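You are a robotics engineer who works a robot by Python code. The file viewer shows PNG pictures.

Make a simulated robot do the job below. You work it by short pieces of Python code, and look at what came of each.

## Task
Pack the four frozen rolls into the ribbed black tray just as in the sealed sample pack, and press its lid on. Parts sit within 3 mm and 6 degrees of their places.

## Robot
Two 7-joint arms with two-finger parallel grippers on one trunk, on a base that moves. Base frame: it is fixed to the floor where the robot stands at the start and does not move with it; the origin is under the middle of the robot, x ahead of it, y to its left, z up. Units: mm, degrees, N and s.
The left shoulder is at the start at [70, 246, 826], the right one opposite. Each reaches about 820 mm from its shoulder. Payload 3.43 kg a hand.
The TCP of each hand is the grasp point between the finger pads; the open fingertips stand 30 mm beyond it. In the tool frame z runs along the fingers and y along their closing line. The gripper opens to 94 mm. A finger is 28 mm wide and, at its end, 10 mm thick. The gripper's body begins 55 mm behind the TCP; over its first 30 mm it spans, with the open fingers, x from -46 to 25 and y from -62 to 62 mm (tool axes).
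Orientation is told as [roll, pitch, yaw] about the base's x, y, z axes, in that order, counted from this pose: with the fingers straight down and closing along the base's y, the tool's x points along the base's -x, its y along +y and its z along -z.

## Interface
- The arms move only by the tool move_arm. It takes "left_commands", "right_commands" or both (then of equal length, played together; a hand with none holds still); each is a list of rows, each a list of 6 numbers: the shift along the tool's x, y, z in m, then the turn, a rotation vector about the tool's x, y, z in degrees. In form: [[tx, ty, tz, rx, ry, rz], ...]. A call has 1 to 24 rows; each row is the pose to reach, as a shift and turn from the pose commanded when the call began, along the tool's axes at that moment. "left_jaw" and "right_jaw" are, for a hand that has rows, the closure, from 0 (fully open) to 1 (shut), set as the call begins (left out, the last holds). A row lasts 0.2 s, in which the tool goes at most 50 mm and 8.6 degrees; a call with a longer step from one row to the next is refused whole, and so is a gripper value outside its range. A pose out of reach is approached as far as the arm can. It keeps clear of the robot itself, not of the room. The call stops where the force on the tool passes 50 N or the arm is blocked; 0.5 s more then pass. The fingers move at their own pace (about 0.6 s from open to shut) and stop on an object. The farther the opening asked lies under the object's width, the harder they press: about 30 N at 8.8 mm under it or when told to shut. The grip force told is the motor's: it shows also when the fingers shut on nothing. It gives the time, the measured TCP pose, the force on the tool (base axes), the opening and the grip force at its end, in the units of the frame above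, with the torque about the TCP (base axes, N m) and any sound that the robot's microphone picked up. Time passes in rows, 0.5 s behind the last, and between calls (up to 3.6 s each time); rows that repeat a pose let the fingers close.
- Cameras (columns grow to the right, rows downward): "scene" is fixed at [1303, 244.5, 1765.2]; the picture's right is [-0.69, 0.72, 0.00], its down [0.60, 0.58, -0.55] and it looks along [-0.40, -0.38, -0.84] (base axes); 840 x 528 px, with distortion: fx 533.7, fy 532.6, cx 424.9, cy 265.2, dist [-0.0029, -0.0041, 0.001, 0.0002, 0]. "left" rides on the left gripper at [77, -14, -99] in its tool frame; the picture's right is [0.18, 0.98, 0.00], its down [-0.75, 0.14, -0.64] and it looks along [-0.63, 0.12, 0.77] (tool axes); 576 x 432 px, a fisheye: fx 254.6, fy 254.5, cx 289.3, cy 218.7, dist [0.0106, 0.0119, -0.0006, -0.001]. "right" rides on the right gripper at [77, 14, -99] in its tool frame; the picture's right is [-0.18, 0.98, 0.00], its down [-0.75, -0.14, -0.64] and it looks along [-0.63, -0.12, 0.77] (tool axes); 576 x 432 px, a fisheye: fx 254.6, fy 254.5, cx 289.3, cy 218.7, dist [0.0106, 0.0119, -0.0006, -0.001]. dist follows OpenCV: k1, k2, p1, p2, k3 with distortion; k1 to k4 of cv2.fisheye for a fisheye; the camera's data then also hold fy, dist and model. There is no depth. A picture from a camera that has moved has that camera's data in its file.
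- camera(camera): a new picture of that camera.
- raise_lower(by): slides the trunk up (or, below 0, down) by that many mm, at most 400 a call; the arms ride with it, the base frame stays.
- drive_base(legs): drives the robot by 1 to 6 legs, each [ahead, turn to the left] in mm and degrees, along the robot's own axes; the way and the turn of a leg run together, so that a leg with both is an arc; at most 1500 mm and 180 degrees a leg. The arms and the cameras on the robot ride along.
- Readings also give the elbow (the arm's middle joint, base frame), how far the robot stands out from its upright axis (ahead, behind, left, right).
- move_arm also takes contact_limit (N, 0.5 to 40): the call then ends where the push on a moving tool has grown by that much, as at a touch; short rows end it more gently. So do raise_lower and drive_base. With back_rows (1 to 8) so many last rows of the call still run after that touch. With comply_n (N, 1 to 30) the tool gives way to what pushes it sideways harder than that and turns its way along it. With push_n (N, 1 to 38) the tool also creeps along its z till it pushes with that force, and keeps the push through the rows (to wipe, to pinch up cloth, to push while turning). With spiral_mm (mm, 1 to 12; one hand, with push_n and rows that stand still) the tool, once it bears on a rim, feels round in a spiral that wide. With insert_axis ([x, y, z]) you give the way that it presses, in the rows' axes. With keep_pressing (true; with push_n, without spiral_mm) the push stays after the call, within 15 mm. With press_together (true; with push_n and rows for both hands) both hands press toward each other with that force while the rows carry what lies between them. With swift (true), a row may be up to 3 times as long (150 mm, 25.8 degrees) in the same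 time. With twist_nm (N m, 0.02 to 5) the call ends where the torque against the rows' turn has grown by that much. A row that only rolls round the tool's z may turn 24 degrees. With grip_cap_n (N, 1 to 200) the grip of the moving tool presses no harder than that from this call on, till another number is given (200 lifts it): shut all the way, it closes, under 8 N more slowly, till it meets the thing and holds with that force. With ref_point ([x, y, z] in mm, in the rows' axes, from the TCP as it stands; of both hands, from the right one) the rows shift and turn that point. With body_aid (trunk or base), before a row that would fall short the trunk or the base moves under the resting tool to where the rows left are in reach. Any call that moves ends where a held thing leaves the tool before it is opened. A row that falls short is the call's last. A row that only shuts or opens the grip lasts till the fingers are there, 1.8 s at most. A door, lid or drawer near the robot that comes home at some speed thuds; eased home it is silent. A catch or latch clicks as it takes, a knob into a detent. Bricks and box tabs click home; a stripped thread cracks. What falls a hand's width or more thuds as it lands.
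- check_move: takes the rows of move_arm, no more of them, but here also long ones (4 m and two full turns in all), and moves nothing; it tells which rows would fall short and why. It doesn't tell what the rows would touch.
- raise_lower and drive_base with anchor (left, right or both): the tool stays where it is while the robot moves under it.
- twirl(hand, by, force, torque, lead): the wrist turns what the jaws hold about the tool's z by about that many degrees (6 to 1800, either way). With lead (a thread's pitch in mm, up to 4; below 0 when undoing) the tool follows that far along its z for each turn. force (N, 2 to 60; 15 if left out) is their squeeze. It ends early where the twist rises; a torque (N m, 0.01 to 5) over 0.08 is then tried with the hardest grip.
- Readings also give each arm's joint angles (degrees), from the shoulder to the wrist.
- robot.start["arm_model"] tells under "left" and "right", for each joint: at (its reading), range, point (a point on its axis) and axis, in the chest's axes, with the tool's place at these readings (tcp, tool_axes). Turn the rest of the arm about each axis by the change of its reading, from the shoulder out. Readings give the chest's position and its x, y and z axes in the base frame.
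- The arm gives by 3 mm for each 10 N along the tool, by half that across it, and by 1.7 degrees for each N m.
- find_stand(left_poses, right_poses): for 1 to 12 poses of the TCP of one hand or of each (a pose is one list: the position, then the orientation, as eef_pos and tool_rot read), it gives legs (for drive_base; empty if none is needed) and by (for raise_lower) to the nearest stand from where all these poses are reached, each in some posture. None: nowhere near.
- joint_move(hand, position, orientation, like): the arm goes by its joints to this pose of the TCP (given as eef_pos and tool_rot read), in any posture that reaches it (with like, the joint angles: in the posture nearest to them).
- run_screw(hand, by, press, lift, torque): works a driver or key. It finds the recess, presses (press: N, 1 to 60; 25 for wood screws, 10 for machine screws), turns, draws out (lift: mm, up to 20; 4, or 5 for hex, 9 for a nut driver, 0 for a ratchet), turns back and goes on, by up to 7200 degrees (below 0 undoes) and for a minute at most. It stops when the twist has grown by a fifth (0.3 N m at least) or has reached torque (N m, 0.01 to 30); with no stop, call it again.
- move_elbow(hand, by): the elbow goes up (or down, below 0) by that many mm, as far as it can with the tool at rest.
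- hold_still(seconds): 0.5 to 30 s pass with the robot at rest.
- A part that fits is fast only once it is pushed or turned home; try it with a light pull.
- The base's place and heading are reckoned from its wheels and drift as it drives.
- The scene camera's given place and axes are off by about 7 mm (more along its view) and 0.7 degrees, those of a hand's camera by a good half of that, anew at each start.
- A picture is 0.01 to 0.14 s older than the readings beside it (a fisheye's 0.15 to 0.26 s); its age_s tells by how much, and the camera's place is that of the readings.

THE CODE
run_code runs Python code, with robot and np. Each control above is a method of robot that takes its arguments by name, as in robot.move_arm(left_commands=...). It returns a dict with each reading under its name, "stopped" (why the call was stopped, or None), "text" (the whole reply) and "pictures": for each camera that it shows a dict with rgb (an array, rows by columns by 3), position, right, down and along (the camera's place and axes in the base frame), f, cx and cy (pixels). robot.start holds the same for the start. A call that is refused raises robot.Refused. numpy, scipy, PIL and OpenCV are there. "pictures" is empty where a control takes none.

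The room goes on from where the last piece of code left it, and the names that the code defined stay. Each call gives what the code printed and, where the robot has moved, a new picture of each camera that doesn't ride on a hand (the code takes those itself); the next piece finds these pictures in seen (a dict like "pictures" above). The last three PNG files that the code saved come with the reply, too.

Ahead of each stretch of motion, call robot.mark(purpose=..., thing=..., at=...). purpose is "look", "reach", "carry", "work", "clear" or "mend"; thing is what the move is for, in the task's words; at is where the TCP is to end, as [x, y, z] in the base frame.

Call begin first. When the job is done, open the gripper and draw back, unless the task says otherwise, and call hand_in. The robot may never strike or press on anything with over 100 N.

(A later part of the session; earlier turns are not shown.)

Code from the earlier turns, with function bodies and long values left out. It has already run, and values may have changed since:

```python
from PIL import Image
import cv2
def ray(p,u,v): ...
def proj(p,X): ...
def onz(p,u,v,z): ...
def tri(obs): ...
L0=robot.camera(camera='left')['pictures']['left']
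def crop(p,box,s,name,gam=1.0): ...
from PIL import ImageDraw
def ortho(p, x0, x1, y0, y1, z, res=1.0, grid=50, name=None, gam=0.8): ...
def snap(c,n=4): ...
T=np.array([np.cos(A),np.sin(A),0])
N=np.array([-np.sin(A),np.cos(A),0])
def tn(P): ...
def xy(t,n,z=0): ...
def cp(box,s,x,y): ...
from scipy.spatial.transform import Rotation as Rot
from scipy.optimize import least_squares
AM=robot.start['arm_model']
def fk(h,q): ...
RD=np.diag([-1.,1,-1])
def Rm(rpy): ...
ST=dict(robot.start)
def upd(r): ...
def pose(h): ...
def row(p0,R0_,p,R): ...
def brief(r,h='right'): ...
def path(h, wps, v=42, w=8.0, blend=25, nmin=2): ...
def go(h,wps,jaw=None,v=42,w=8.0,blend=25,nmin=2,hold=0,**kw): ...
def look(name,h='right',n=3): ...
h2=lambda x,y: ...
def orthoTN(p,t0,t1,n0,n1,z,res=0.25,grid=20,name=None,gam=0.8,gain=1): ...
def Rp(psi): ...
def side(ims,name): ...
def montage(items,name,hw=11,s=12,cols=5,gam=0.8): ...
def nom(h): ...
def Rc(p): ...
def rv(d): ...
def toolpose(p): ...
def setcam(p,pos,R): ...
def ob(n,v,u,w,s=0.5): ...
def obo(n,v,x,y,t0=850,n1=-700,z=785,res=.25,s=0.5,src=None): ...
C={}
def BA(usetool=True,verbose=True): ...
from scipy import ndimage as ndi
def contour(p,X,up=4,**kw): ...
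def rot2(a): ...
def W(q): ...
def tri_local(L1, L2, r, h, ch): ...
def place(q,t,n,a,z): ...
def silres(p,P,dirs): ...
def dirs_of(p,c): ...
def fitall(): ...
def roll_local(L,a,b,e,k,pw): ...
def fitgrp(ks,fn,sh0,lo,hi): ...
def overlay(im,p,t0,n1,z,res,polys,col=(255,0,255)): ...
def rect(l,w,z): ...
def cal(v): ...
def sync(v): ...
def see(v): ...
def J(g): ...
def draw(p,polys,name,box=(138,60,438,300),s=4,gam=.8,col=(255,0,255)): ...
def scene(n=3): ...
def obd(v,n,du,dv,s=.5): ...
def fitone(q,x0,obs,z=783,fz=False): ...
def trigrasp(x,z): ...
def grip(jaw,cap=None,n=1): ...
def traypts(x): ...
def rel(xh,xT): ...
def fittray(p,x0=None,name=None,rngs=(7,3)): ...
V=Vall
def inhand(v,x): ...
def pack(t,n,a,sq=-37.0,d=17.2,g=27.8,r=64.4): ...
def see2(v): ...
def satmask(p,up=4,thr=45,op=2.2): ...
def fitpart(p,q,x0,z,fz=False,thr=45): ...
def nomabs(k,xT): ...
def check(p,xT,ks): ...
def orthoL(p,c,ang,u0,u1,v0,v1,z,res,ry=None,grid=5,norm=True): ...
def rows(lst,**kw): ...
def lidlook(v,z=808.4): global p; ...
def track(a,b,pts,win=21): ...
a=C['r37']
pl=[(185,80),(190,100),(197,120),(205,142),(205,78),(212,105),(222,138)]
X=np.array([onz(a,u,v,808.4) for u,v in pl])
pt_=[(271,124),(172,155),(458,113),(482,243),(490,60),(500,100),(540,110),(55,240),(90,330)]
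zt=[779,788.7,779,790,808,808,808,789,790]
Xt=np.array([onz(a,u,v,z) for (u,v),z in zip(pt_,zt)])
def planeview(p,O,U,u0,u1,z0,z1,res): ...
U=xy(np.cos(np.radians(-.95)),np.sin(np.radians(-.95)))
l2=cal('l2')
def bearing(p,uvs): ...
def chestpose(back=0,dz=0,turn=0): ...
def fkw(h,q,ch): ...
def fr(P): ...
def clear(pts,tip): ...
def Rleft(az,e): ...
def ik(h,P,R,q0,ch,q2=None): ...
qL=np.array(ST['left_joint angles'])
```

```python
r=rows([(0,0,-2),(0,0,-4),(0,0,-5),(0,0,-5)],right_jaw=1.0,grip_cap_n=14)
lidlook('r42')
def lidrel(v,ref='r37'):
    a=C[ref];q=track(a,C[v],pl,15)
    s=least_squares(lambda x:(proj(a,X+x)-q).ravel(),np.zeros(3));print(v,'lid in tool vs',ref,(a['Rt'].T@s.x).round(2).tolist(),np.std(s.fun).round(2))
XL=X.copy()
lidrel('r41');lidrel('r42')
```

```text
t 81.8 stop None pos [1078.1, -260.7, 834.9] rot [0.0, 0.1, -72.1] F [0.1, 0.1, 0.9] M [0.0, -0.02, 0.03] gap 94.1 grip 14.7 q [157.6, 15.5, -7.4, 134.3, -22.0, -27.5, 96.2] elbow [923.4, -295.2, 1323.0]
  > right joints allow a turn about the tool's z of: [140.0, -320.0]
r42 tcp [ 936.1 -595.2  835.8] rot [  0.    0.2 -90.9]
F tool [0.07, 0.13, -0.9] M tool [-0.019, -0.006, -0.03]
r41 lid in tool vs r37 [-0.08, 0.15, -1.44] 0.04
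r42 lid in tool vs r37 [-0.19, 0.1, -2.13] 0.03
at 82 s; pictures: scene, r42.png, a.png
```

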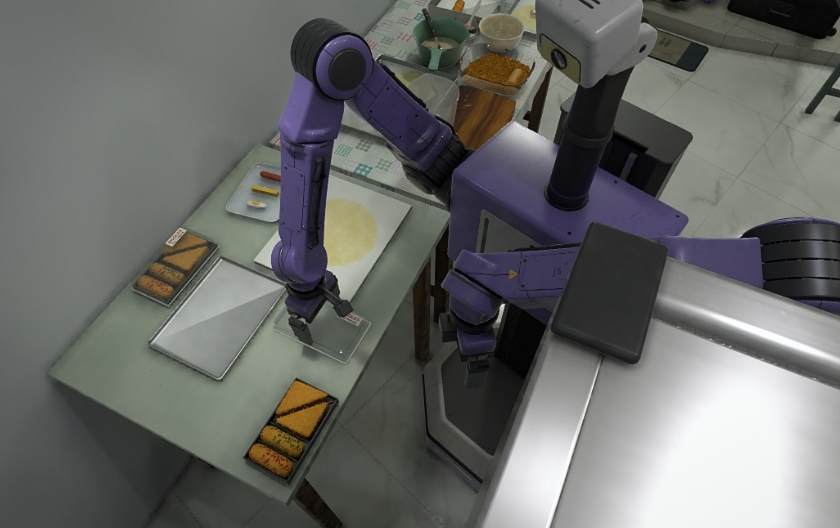

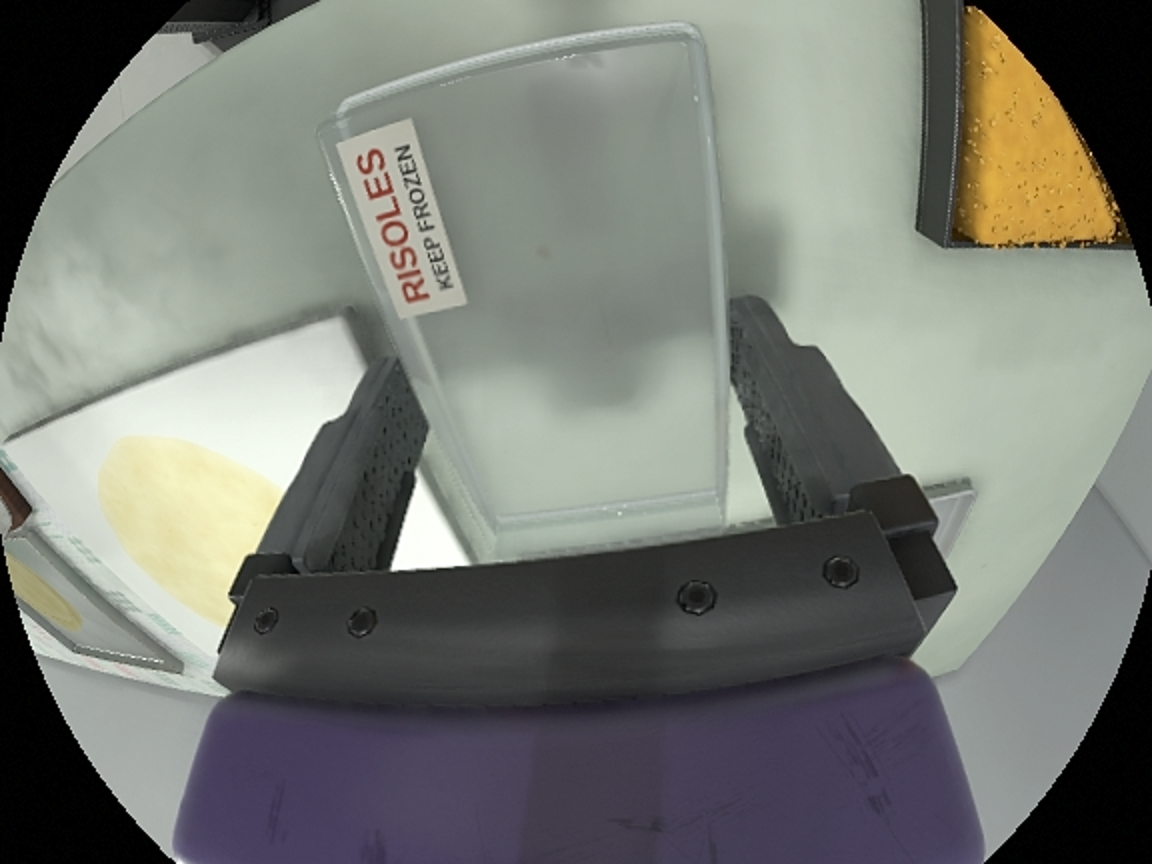

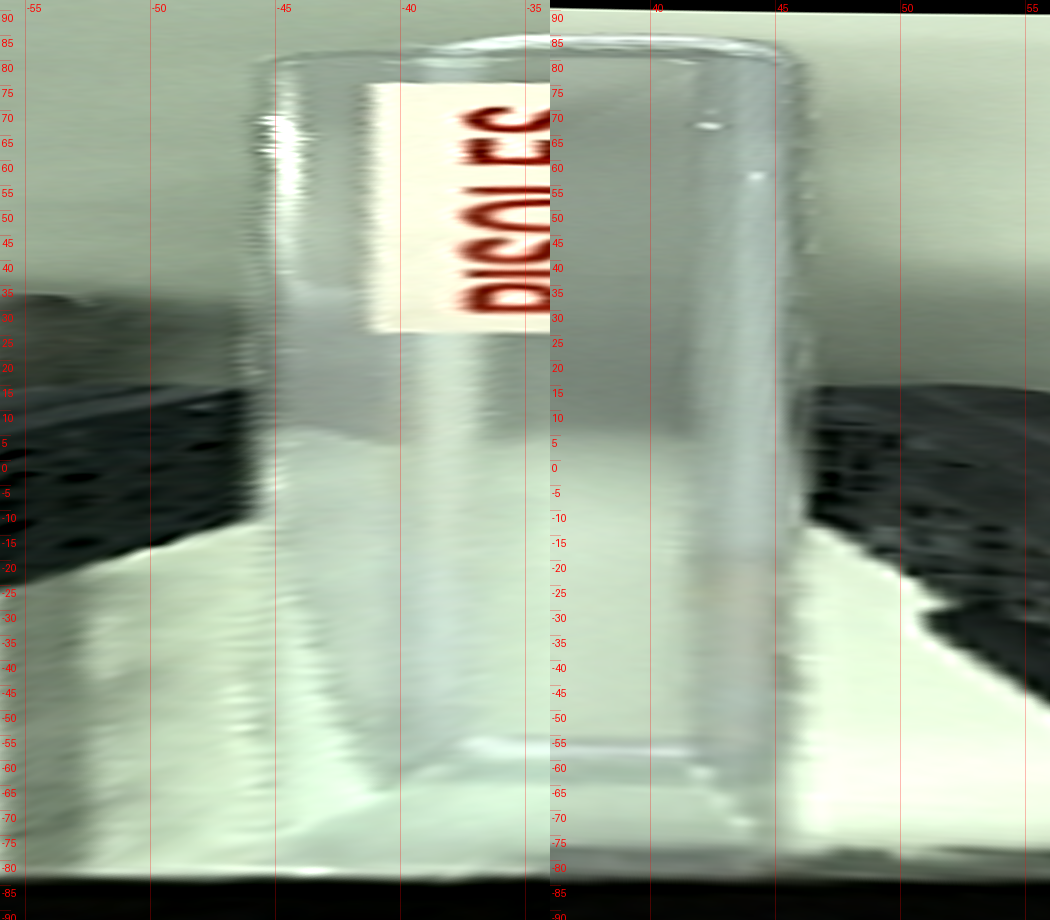

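```python
P0,Rq=pose('right');G=xy(1144.5,-530.2,845)
robot.mark(purpose='carry',thing='lid',at=list(G))
r=go('right',[(P0+xy(0,0,42),Rp(-90.5)),(G+xy(-14,-4,44),Rp(-5)),(G+[0,0,28],Rp(-1))],v=34,blend=16,hold=1)
p=see2('r43');lidrel('r43')
orthoTN(p,1040,1250,-600,-465,795,res=0.17,grid=10,gam=.6,name='a.png')
```

```text
t 85.2 stop None pos [1255.4, -133.4, 871.5] rot [-0.1, 0.3, 17.9] F [-0.5, -0.2, 0.0] M [0.03, -0.01, 0.0] gap 94.1 grip 14.4 q [129.5, 21.3, 31.1, 91.4, -27.6, -66.2, 39.5] elbow [1015.7, -299.3, 1229.9]
  > right joints allow a turn about the tool's z of: [170.0, -240.0]
r43 tcp [1144.4 -530.4  871.4] rot [-0.1  0.3 -0.9]
r43 lid in tool vs r37 [-0.25, -0.01, -1.62] 0.07
at 85 s; pictures: scene, r43.png, a.png
```

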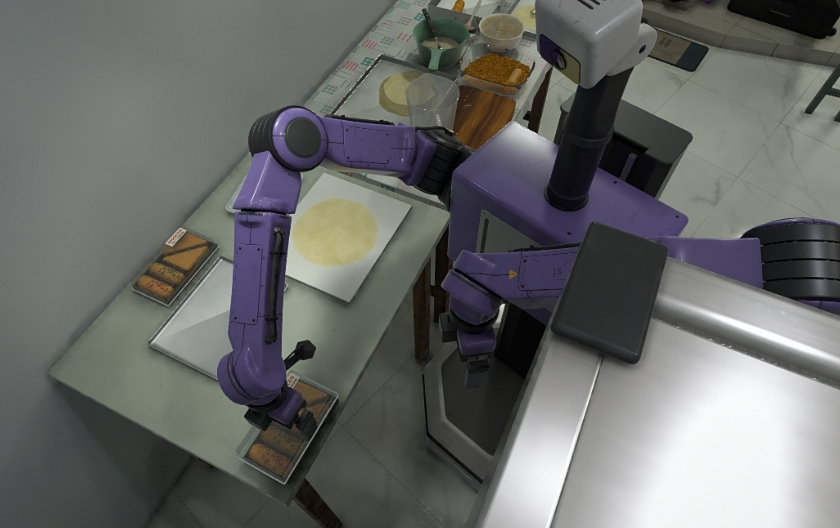

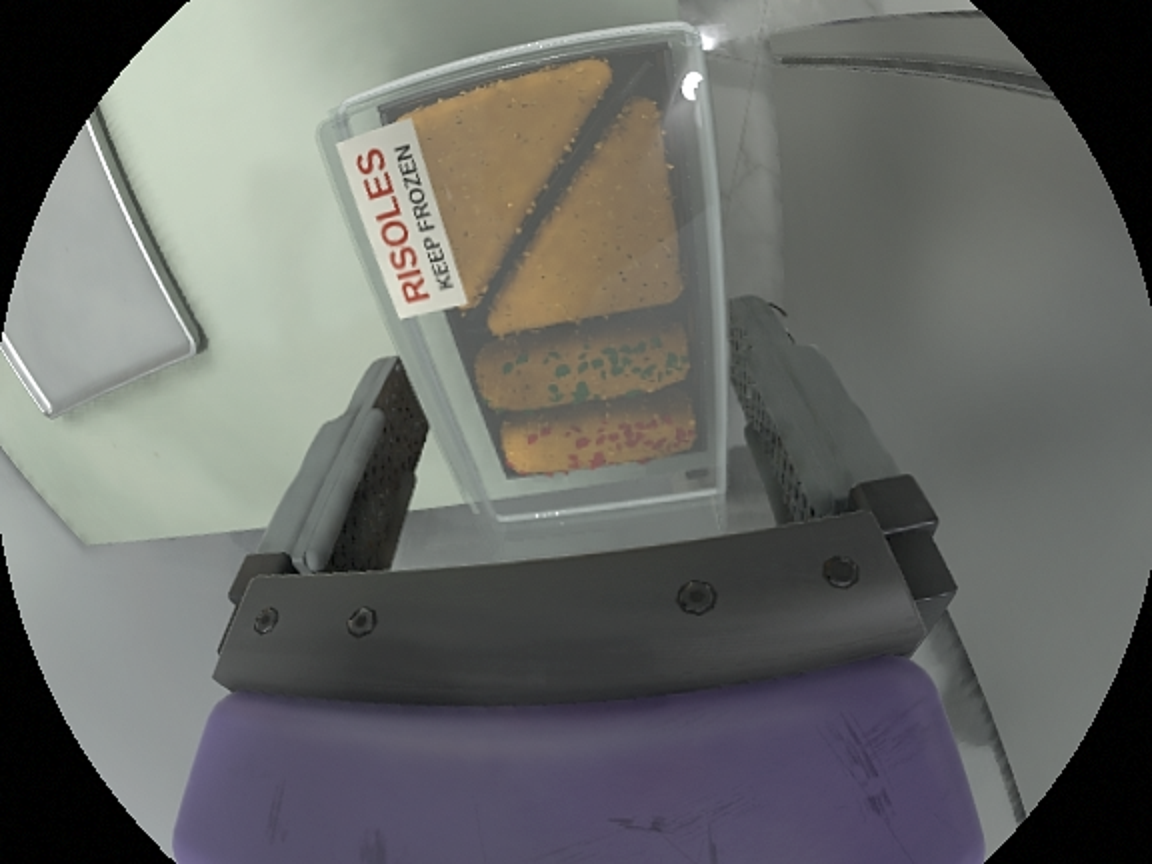

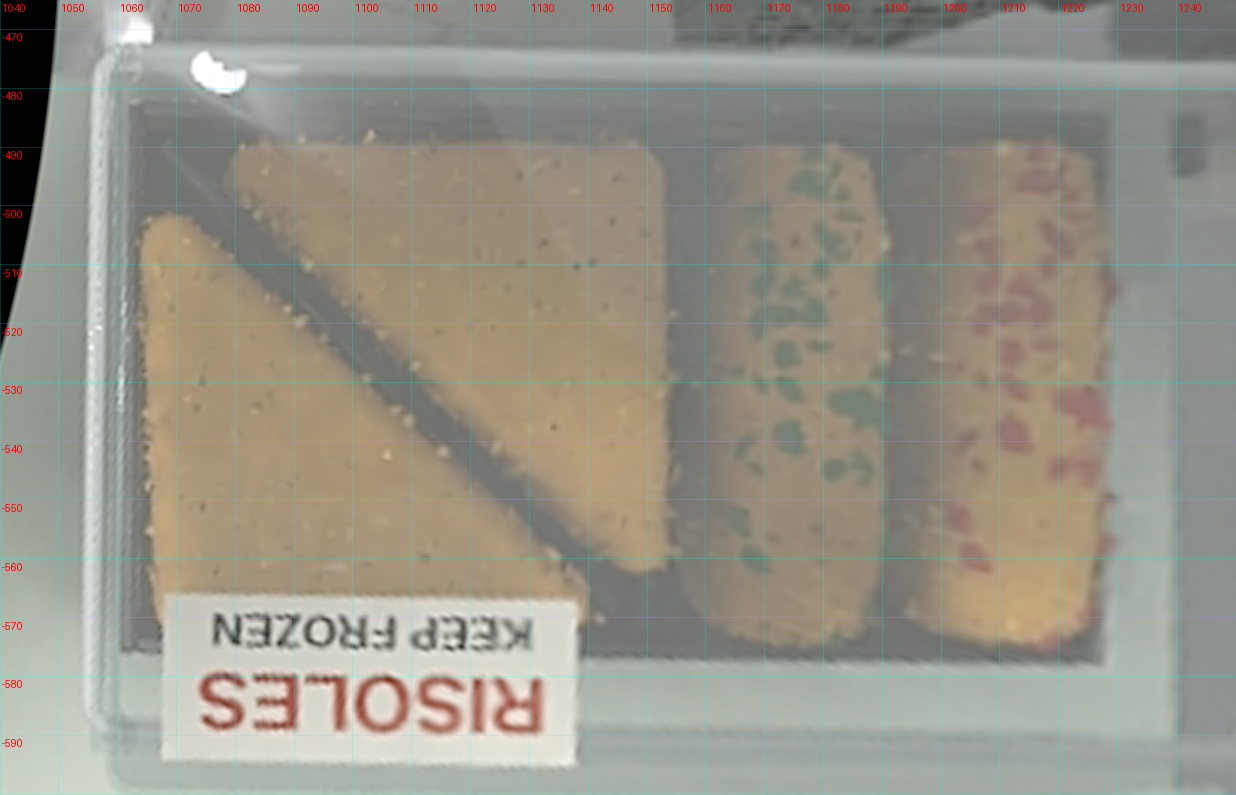

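```python
P0,Rq=pose('right');G=P0+xy(0,.1,0);G[2]=854
r=go('right',[(G,Rq)],v=7,hold=1)
p=see2('r44');lidrel('r44')
def twoviews(p,zb):
    a=orthoL(p,np.array([1144.7,-530]),-.8,-95,95,-58,58,795,.16,grid=10);b=orthoL(p,np.array([1144.7,-530]),-.8,-95,95,-58,58,zb,.16,grid=10)
    for im,(l,w) in((a,(84,47)),(b,(88,51))):
        ImageDraw.Draw(im).rectangle([(95-l)/.16,(58-w)/.16,(95+l)/.16,(58+w)/.16],outline=(0,255,255))
    a.save('a.png');b.save('b.png')
twoviews(p,p['tcp'][2]-56)
```

```text
t 86.4 stop None pos [1255.1, -132.2, 854.6] rot [-0.1, 0.3, 17.8] F [-1.0, -0.3, -0.9] M [0.01, 0.0, 0.0] gap 94.1 grip 14.9 q [127.8, 20.7, 30.4, 91.4, -29.1, -63.6, 39.1] elbow [1020.9, -296.8, 1224.3]
  > right joints allow a turn about the tool's z of: [170.0, -240.0]
r44 tcp [1144.2 -529.2  854.9] rot [-0.   0.3 -1. ]
r44 lid in tool vs r37 [-0.24, -0.01, -1.61] 0.07
at 86 s; pictures: scene, r44.png, a.png, b.png
```

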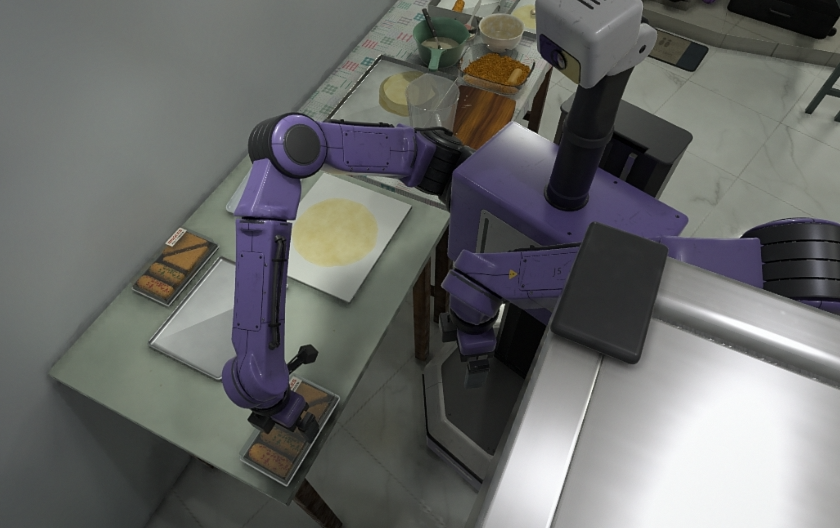

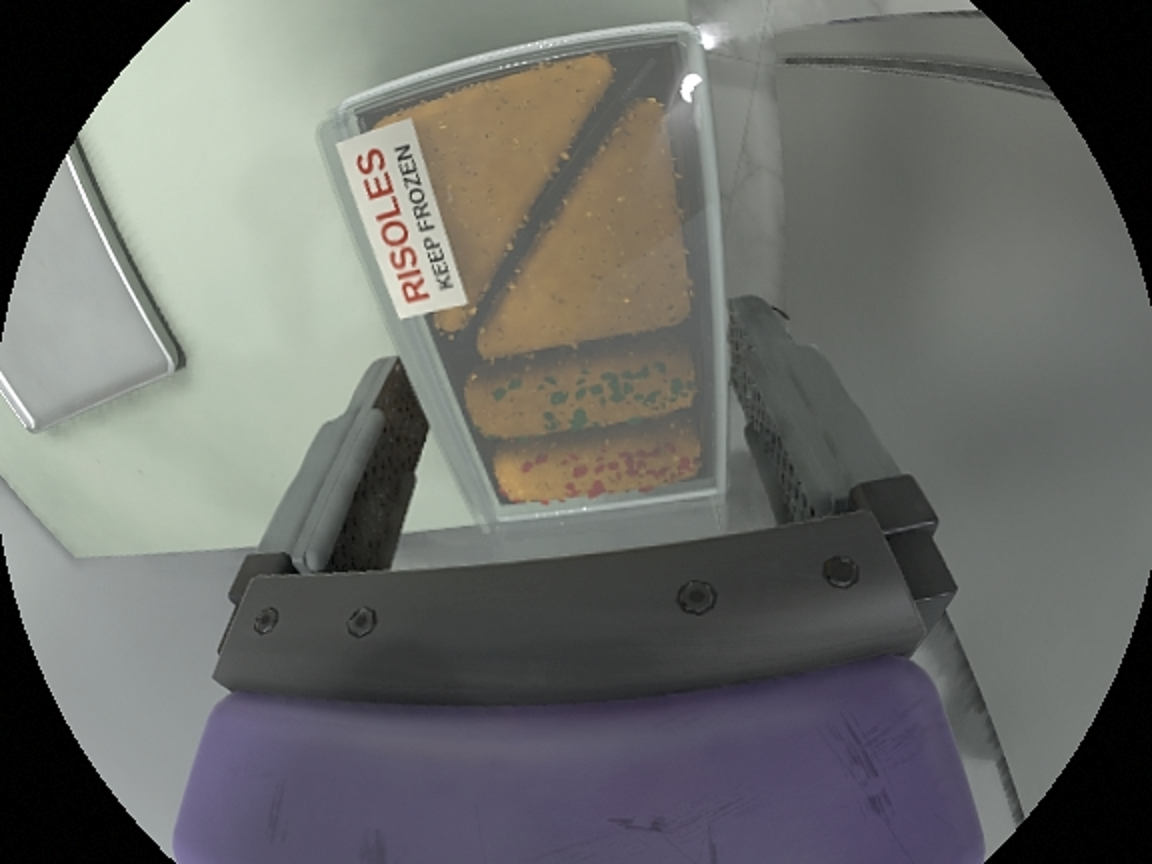

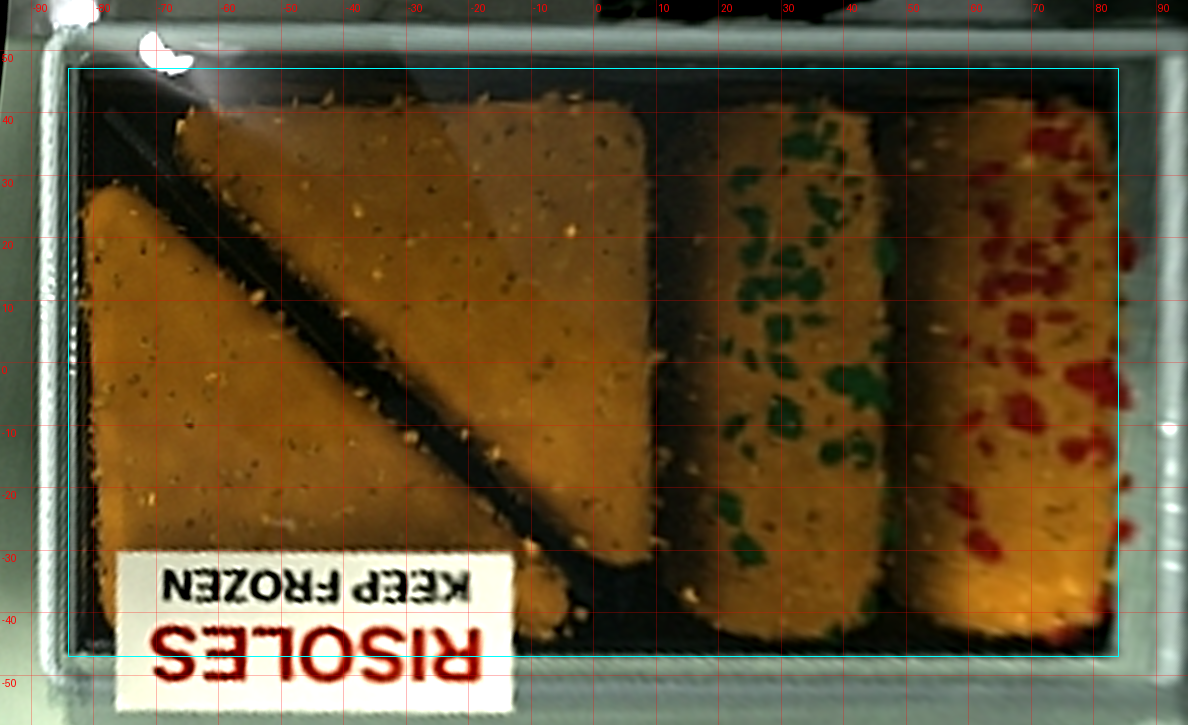

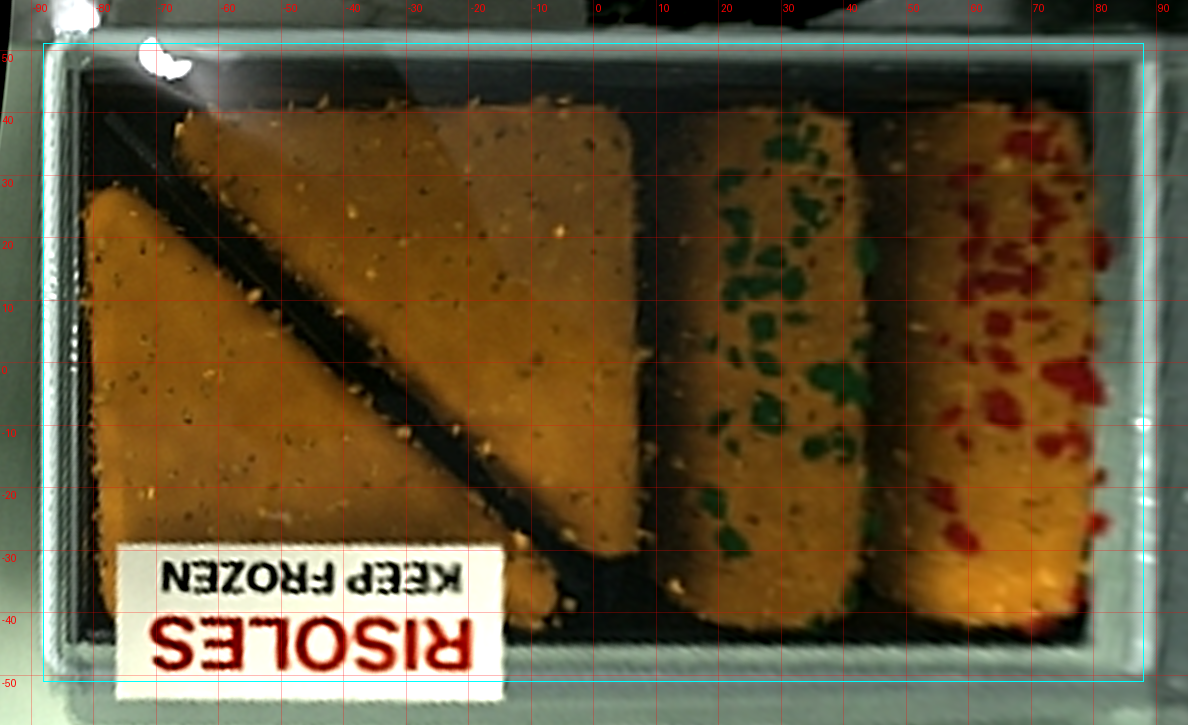

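```python
P0,Rq=pose('right');G=P0+xy(-.4,-.8,0);G[2]=839
r=go('right',[(G+[0,0,13],Rq),(G,Rq)],v=3,blend=1,contact_limit=4)
p=see2('r45');lidrel('r45');twoviews(p,p['tcp'][2]-55)
```

```text
t 87.9 stop stopped in row 5 (right hand): the force on the tool changed by as much as was asked; the commanded pose now lies on the row's line, as far along as the tool got pos [1254.8, -131.2, 850.1] rot [0.2, 0.6, 17.7] F [0.4, -0.2, 0.6] M [0.01, -0.04, 0.02] gap 94.0 grip 15.0 q [127.0, 20.4, 30.3, 90.8, -28.7, -63.5, 38.7] elbow [1025.2, -295.0, 1222.6]
  > right joints allow a turn about the tool's z of: [180.0, -240.0]
  > stopped in row 5 (right hand): the force on the tool changed by as much as was asked; the commanded pose now lies on the row's line, as far along as the tool got
r45 tcp [1144.9 -530.2  850.4] rot [ 0.2  0.6 -1.2]
r45 lid in tool vs r37 [-0.67, -0.45, -2.9] 0.33
at 88 s; pictures: scene, r45.png, a.png, b.png
```

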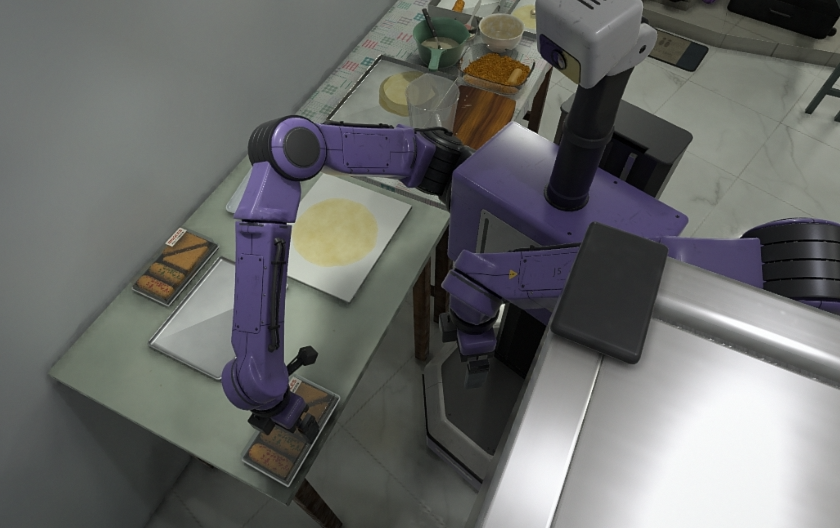

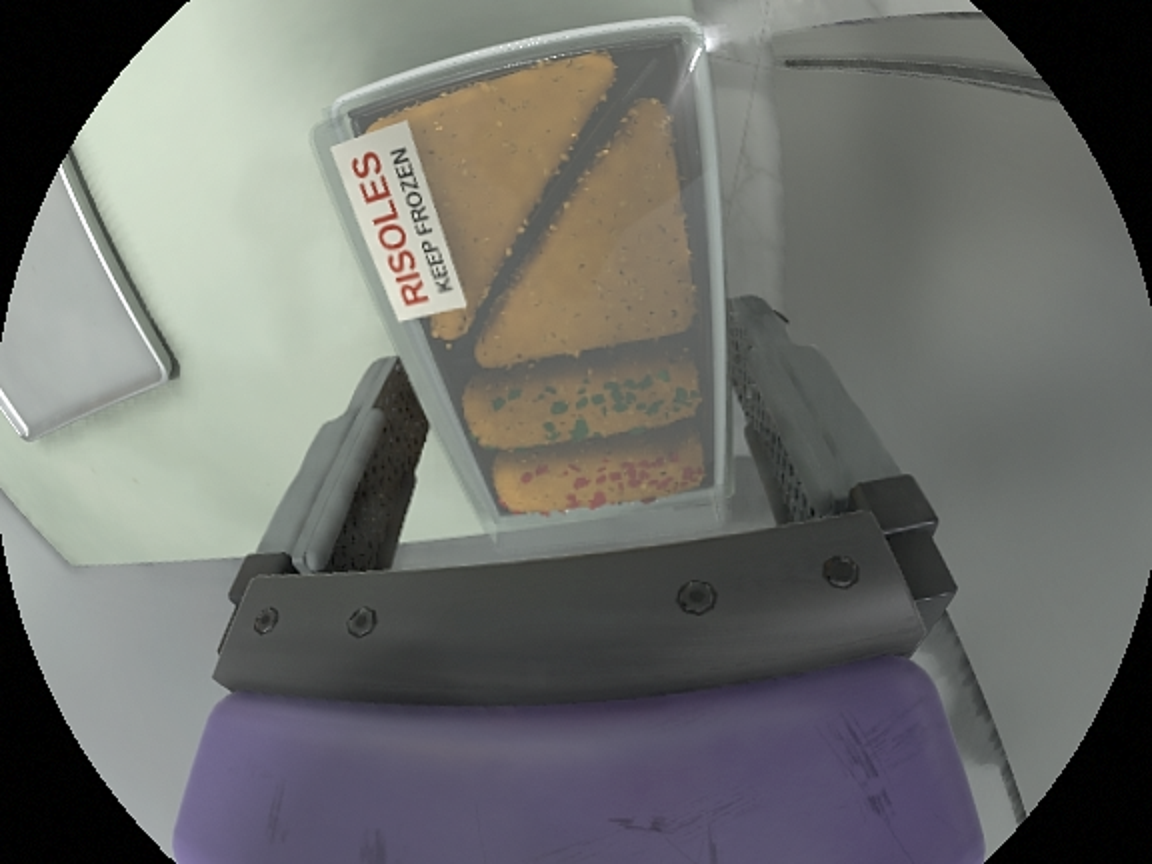

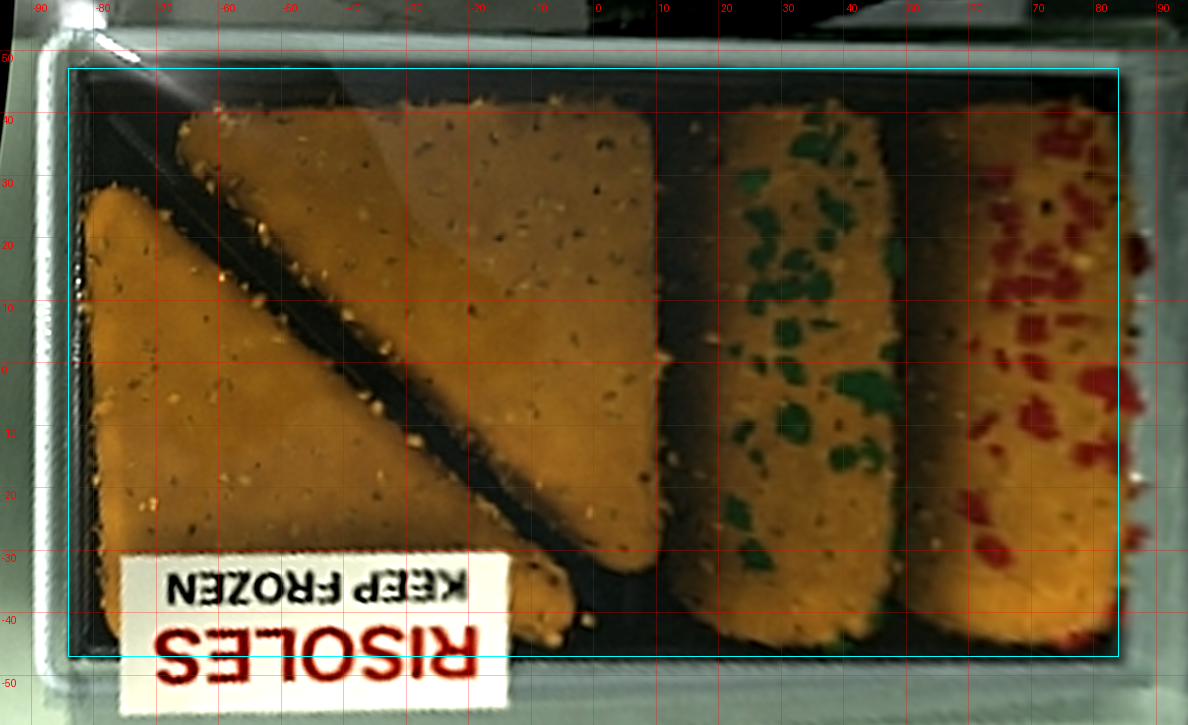

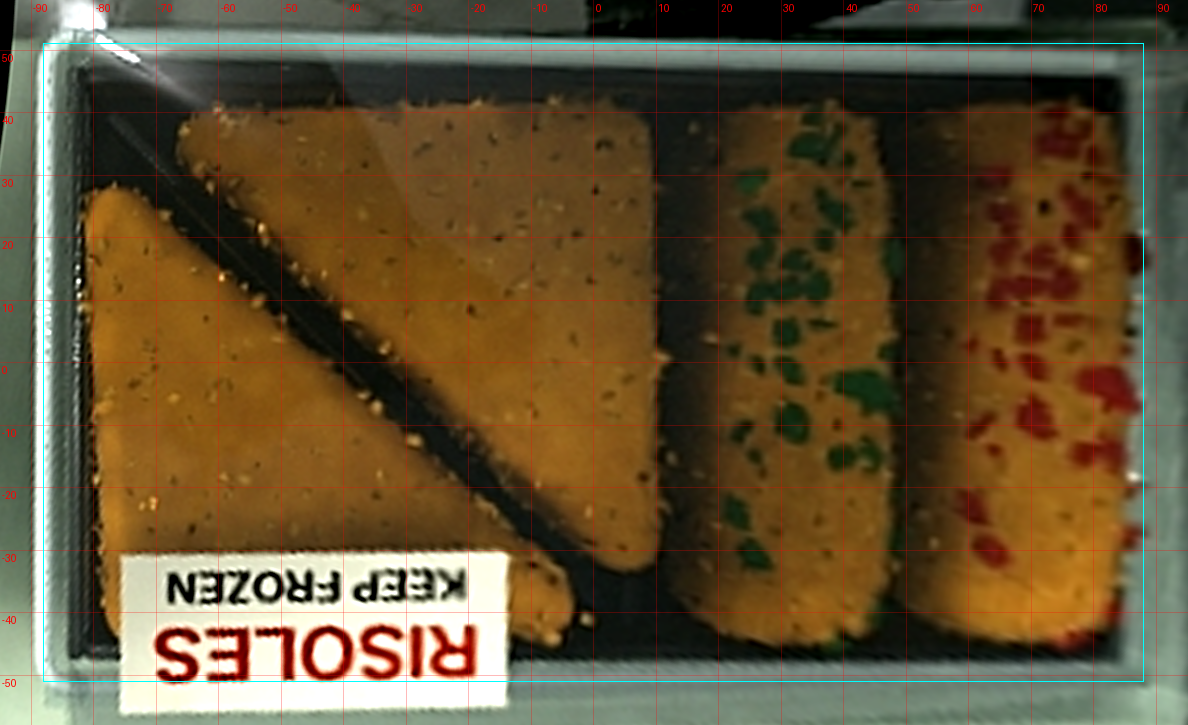

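```python
def labelpose(p,verbose=True,x0=None):
    # edges of the white label -> pose of the lid (t,n,z of top centre, yaw,pitch,roll in room axes)
    g=p['rgb'].astype(float).min(2)
    cor=np.array([[-75.9,-41.3],[-25.8,-41.3],[-25.8,-21.2],[-75.9,-21.2]])
    def P(x,q): R=Rot.from_euler('ZYX',x[3:],degrees=True).as_matrix();return W(np.c_[q,np.zeros(len(q))]@R.T+x[:3])
    x=np.r_[tn(p['tcp'])-[0,0,28],-.9,0,0] if x0 is None else np.array(x0,float);xi=x.copy()
    for rng in(6,2.5):
        E=[]
        for a,b in zip(cor,np.roll(cor,-1,0)):
            for f in np.linspace(.08,.92,16):
                u,u2=proj(p,P(x,np.array([a+f*(b-a),a+(f+.01)*(b-a)])));d=(u2-u)/np.linalg.norm(u2-u);n=np.array([d[1],-d[0]])
                if n@(u-proj(p,P(x,cor.mean(0)[None]))[0])<0:n=-n
                ss=np.arange(-rng-2,rng+2.01,.1);q=u+ss[:,None]*n;pr=np.mean([ndi.map_coordinates(g,(q+k*d).T[::-1],order=1) for k in(-1,0,1)],0)
                gr=-ndi.gaussian_filter1d(pr,6,order=1);gr[:20]=0;gr[-20:]=0
                pk=[i for i in range(1,len(gr)-1) if gr[i]>=gr[i-1] and gr[i]>gr[i+1] and gr[i]>.4*gr.max()]
                if pk: E.append((a,b,ray(p,*q[pk[-1]])[1]))
        def f(x):
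            o=[]
            for a,b,d in E:
                A_,B_=P(x,np.array([a,b]))-p['position'];n=np.cross(A_,B_);o.append(254*d@n/np.linalg.norm(n))
            return np.r_[o,x[5]*1.5]
        s=least_squares(f,x,loss='soft_l1',f_scale=.2);x=s.x
    print('lid',x.round(2).tolist(),'res',np.median(np.abs(s.fun)).round(2),'tcp',tn(p['tcp']));return x
p=see2('r46')
for v in['r43','r44','r45','r46']: labelpose(C[v])
print('pitch of hand',[np.degrees(np.arcsin(-C[v]['Rt'][:,2]@T)).round(2) for v in['r43','r44','r45']])
side([crop(C[v],(145,0,375,90),5,'x.png',1.4) for v in['r44']],'a.png')
side([crop(C[v],(145,0,375,90),5,'x.png',1.4) for v in['r46']],'b.png')
look('l3','left');crop(V['l3'],(190,205,340,285),8,'c.png',.6)
o=Image.new('RGB',(1150,900));o.paste(Image.open('a.png'),(0,0));o.paste(Image.open('b.png'),(0,450));o.save('a.png')
```

```text
r46 tcp [1144.7 -530.6  850.4] rot [ 0.2  0.7 -1.2]
lid [1144.75, -530.48, 844.03, -0.87, -0.27, -0.01] res 0.09 tcp [1144.4 -530.4  871.4]
lid [1144.69, -529.36, 827.2, -1.14, -0.06, 0.0] res 0.08 tcp [1144.2 -529.2  854.9]
lid [1145.44, -530.29, 822.36, -1.19, 2.95, 0.05] res 0.05 tcp [1144.9 -530.2  850.4]
lid [1145.25, -530.69, 822.44, -1.2, 2.91, 0.04] res 0.05 tcp [1144.7 -530.6  850.4]
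pitch of hand [np.float64(0.32), np.float64(0.26), np.float64(0.64)]
at 88 s; pictures: l3.png, c.png, a.png
```

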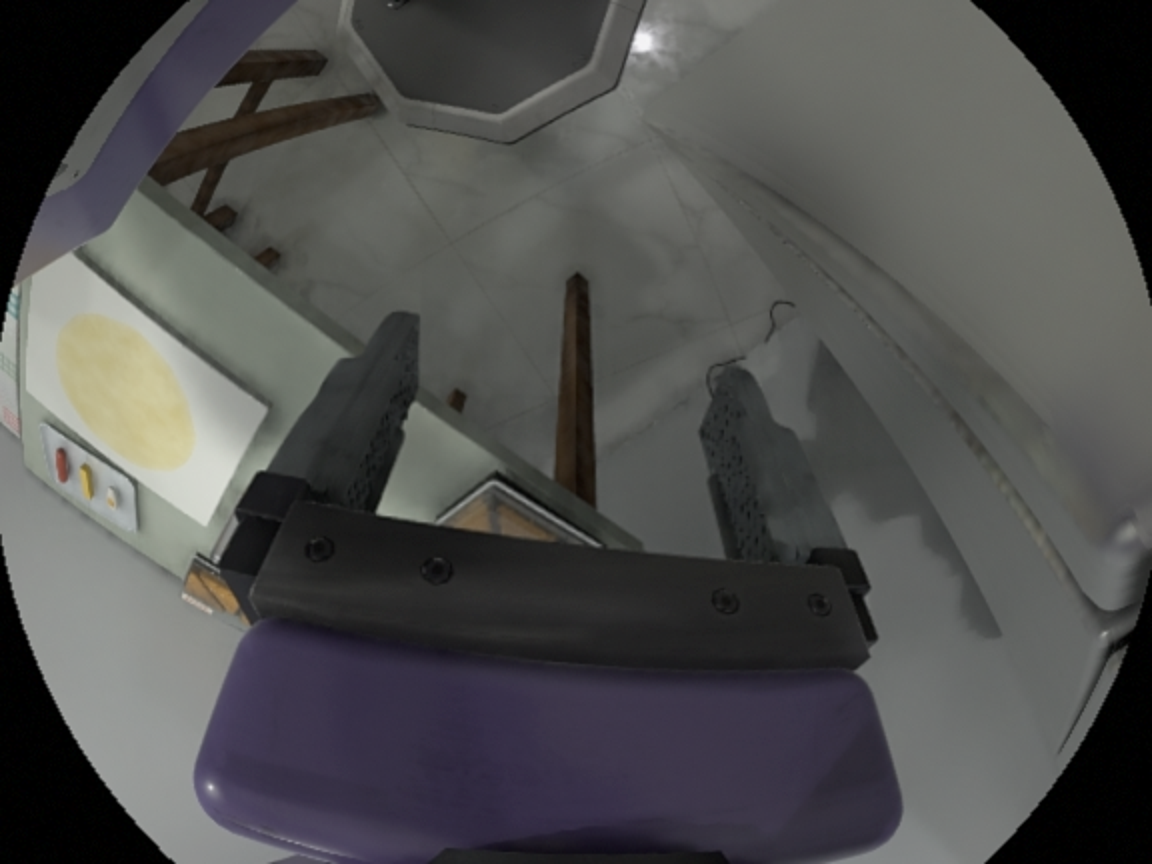

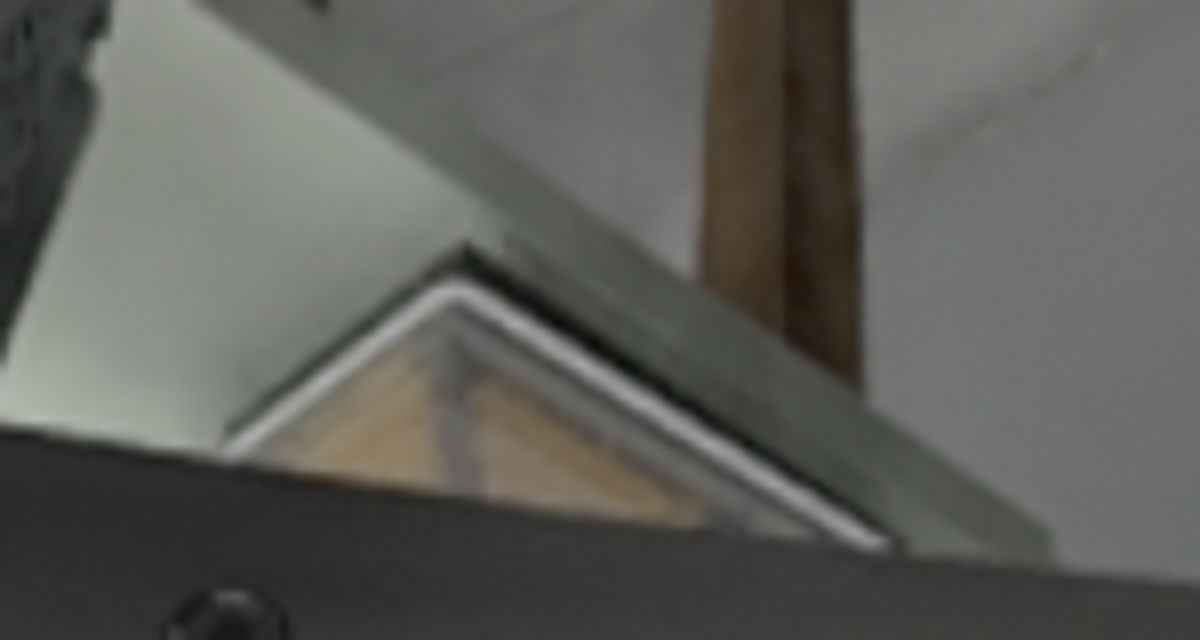

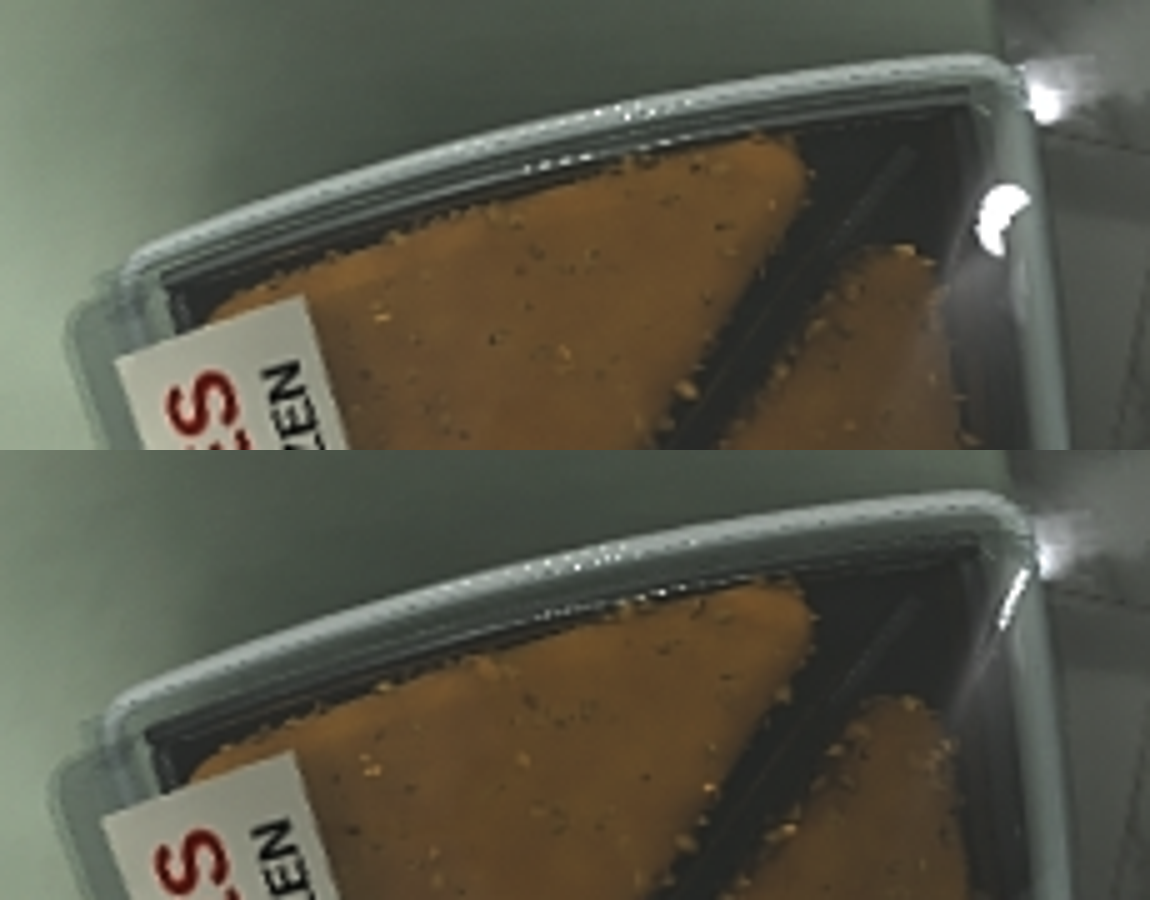

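```python
ims=[]
for v in['r43','r44','r46']:
    q=C[v];c=np.array([1144.7,-530])
    a=[orthoL(q,c,-.8,u0,u0+20,v0,v0+20,795,.0625,grid=5) for u0,v0 in[(-94,-57),(74,-57),(-94,37),(74,37)]]
    side(a,'x.png');ims.append(Image.open('x.png').copy())
o=Image.new('RGB',(1280,960))
for i,im in enumerate(ims): o.paste(im,(0,320*i))
o.save('a.png')
for v in['r16','r17']:
    labelpose(C[v],x0=[951.5,-960.5,816,0,0,0])
side([planeview(C[v],xy(951.5,-960.5+47),T,70,100,770,825,.07) for v in['r29','r30','r4']],'b.png')
crop(C['r30'],(325,0,425,115),8,'c.png',1)
```

```text
lid [950.86, -954.84, 818.71, 2.81, -1.55, -0.7] res 0.09 tcp [1039.1 -796.2  852.7]
lid [955.94, -959.58, 817.38, -3.87, 1.07, -0.24] res 0.17 tcp [1037.6 -796.7  830.8]
at 88 s; pictures: a.png, b.png, c.png
```

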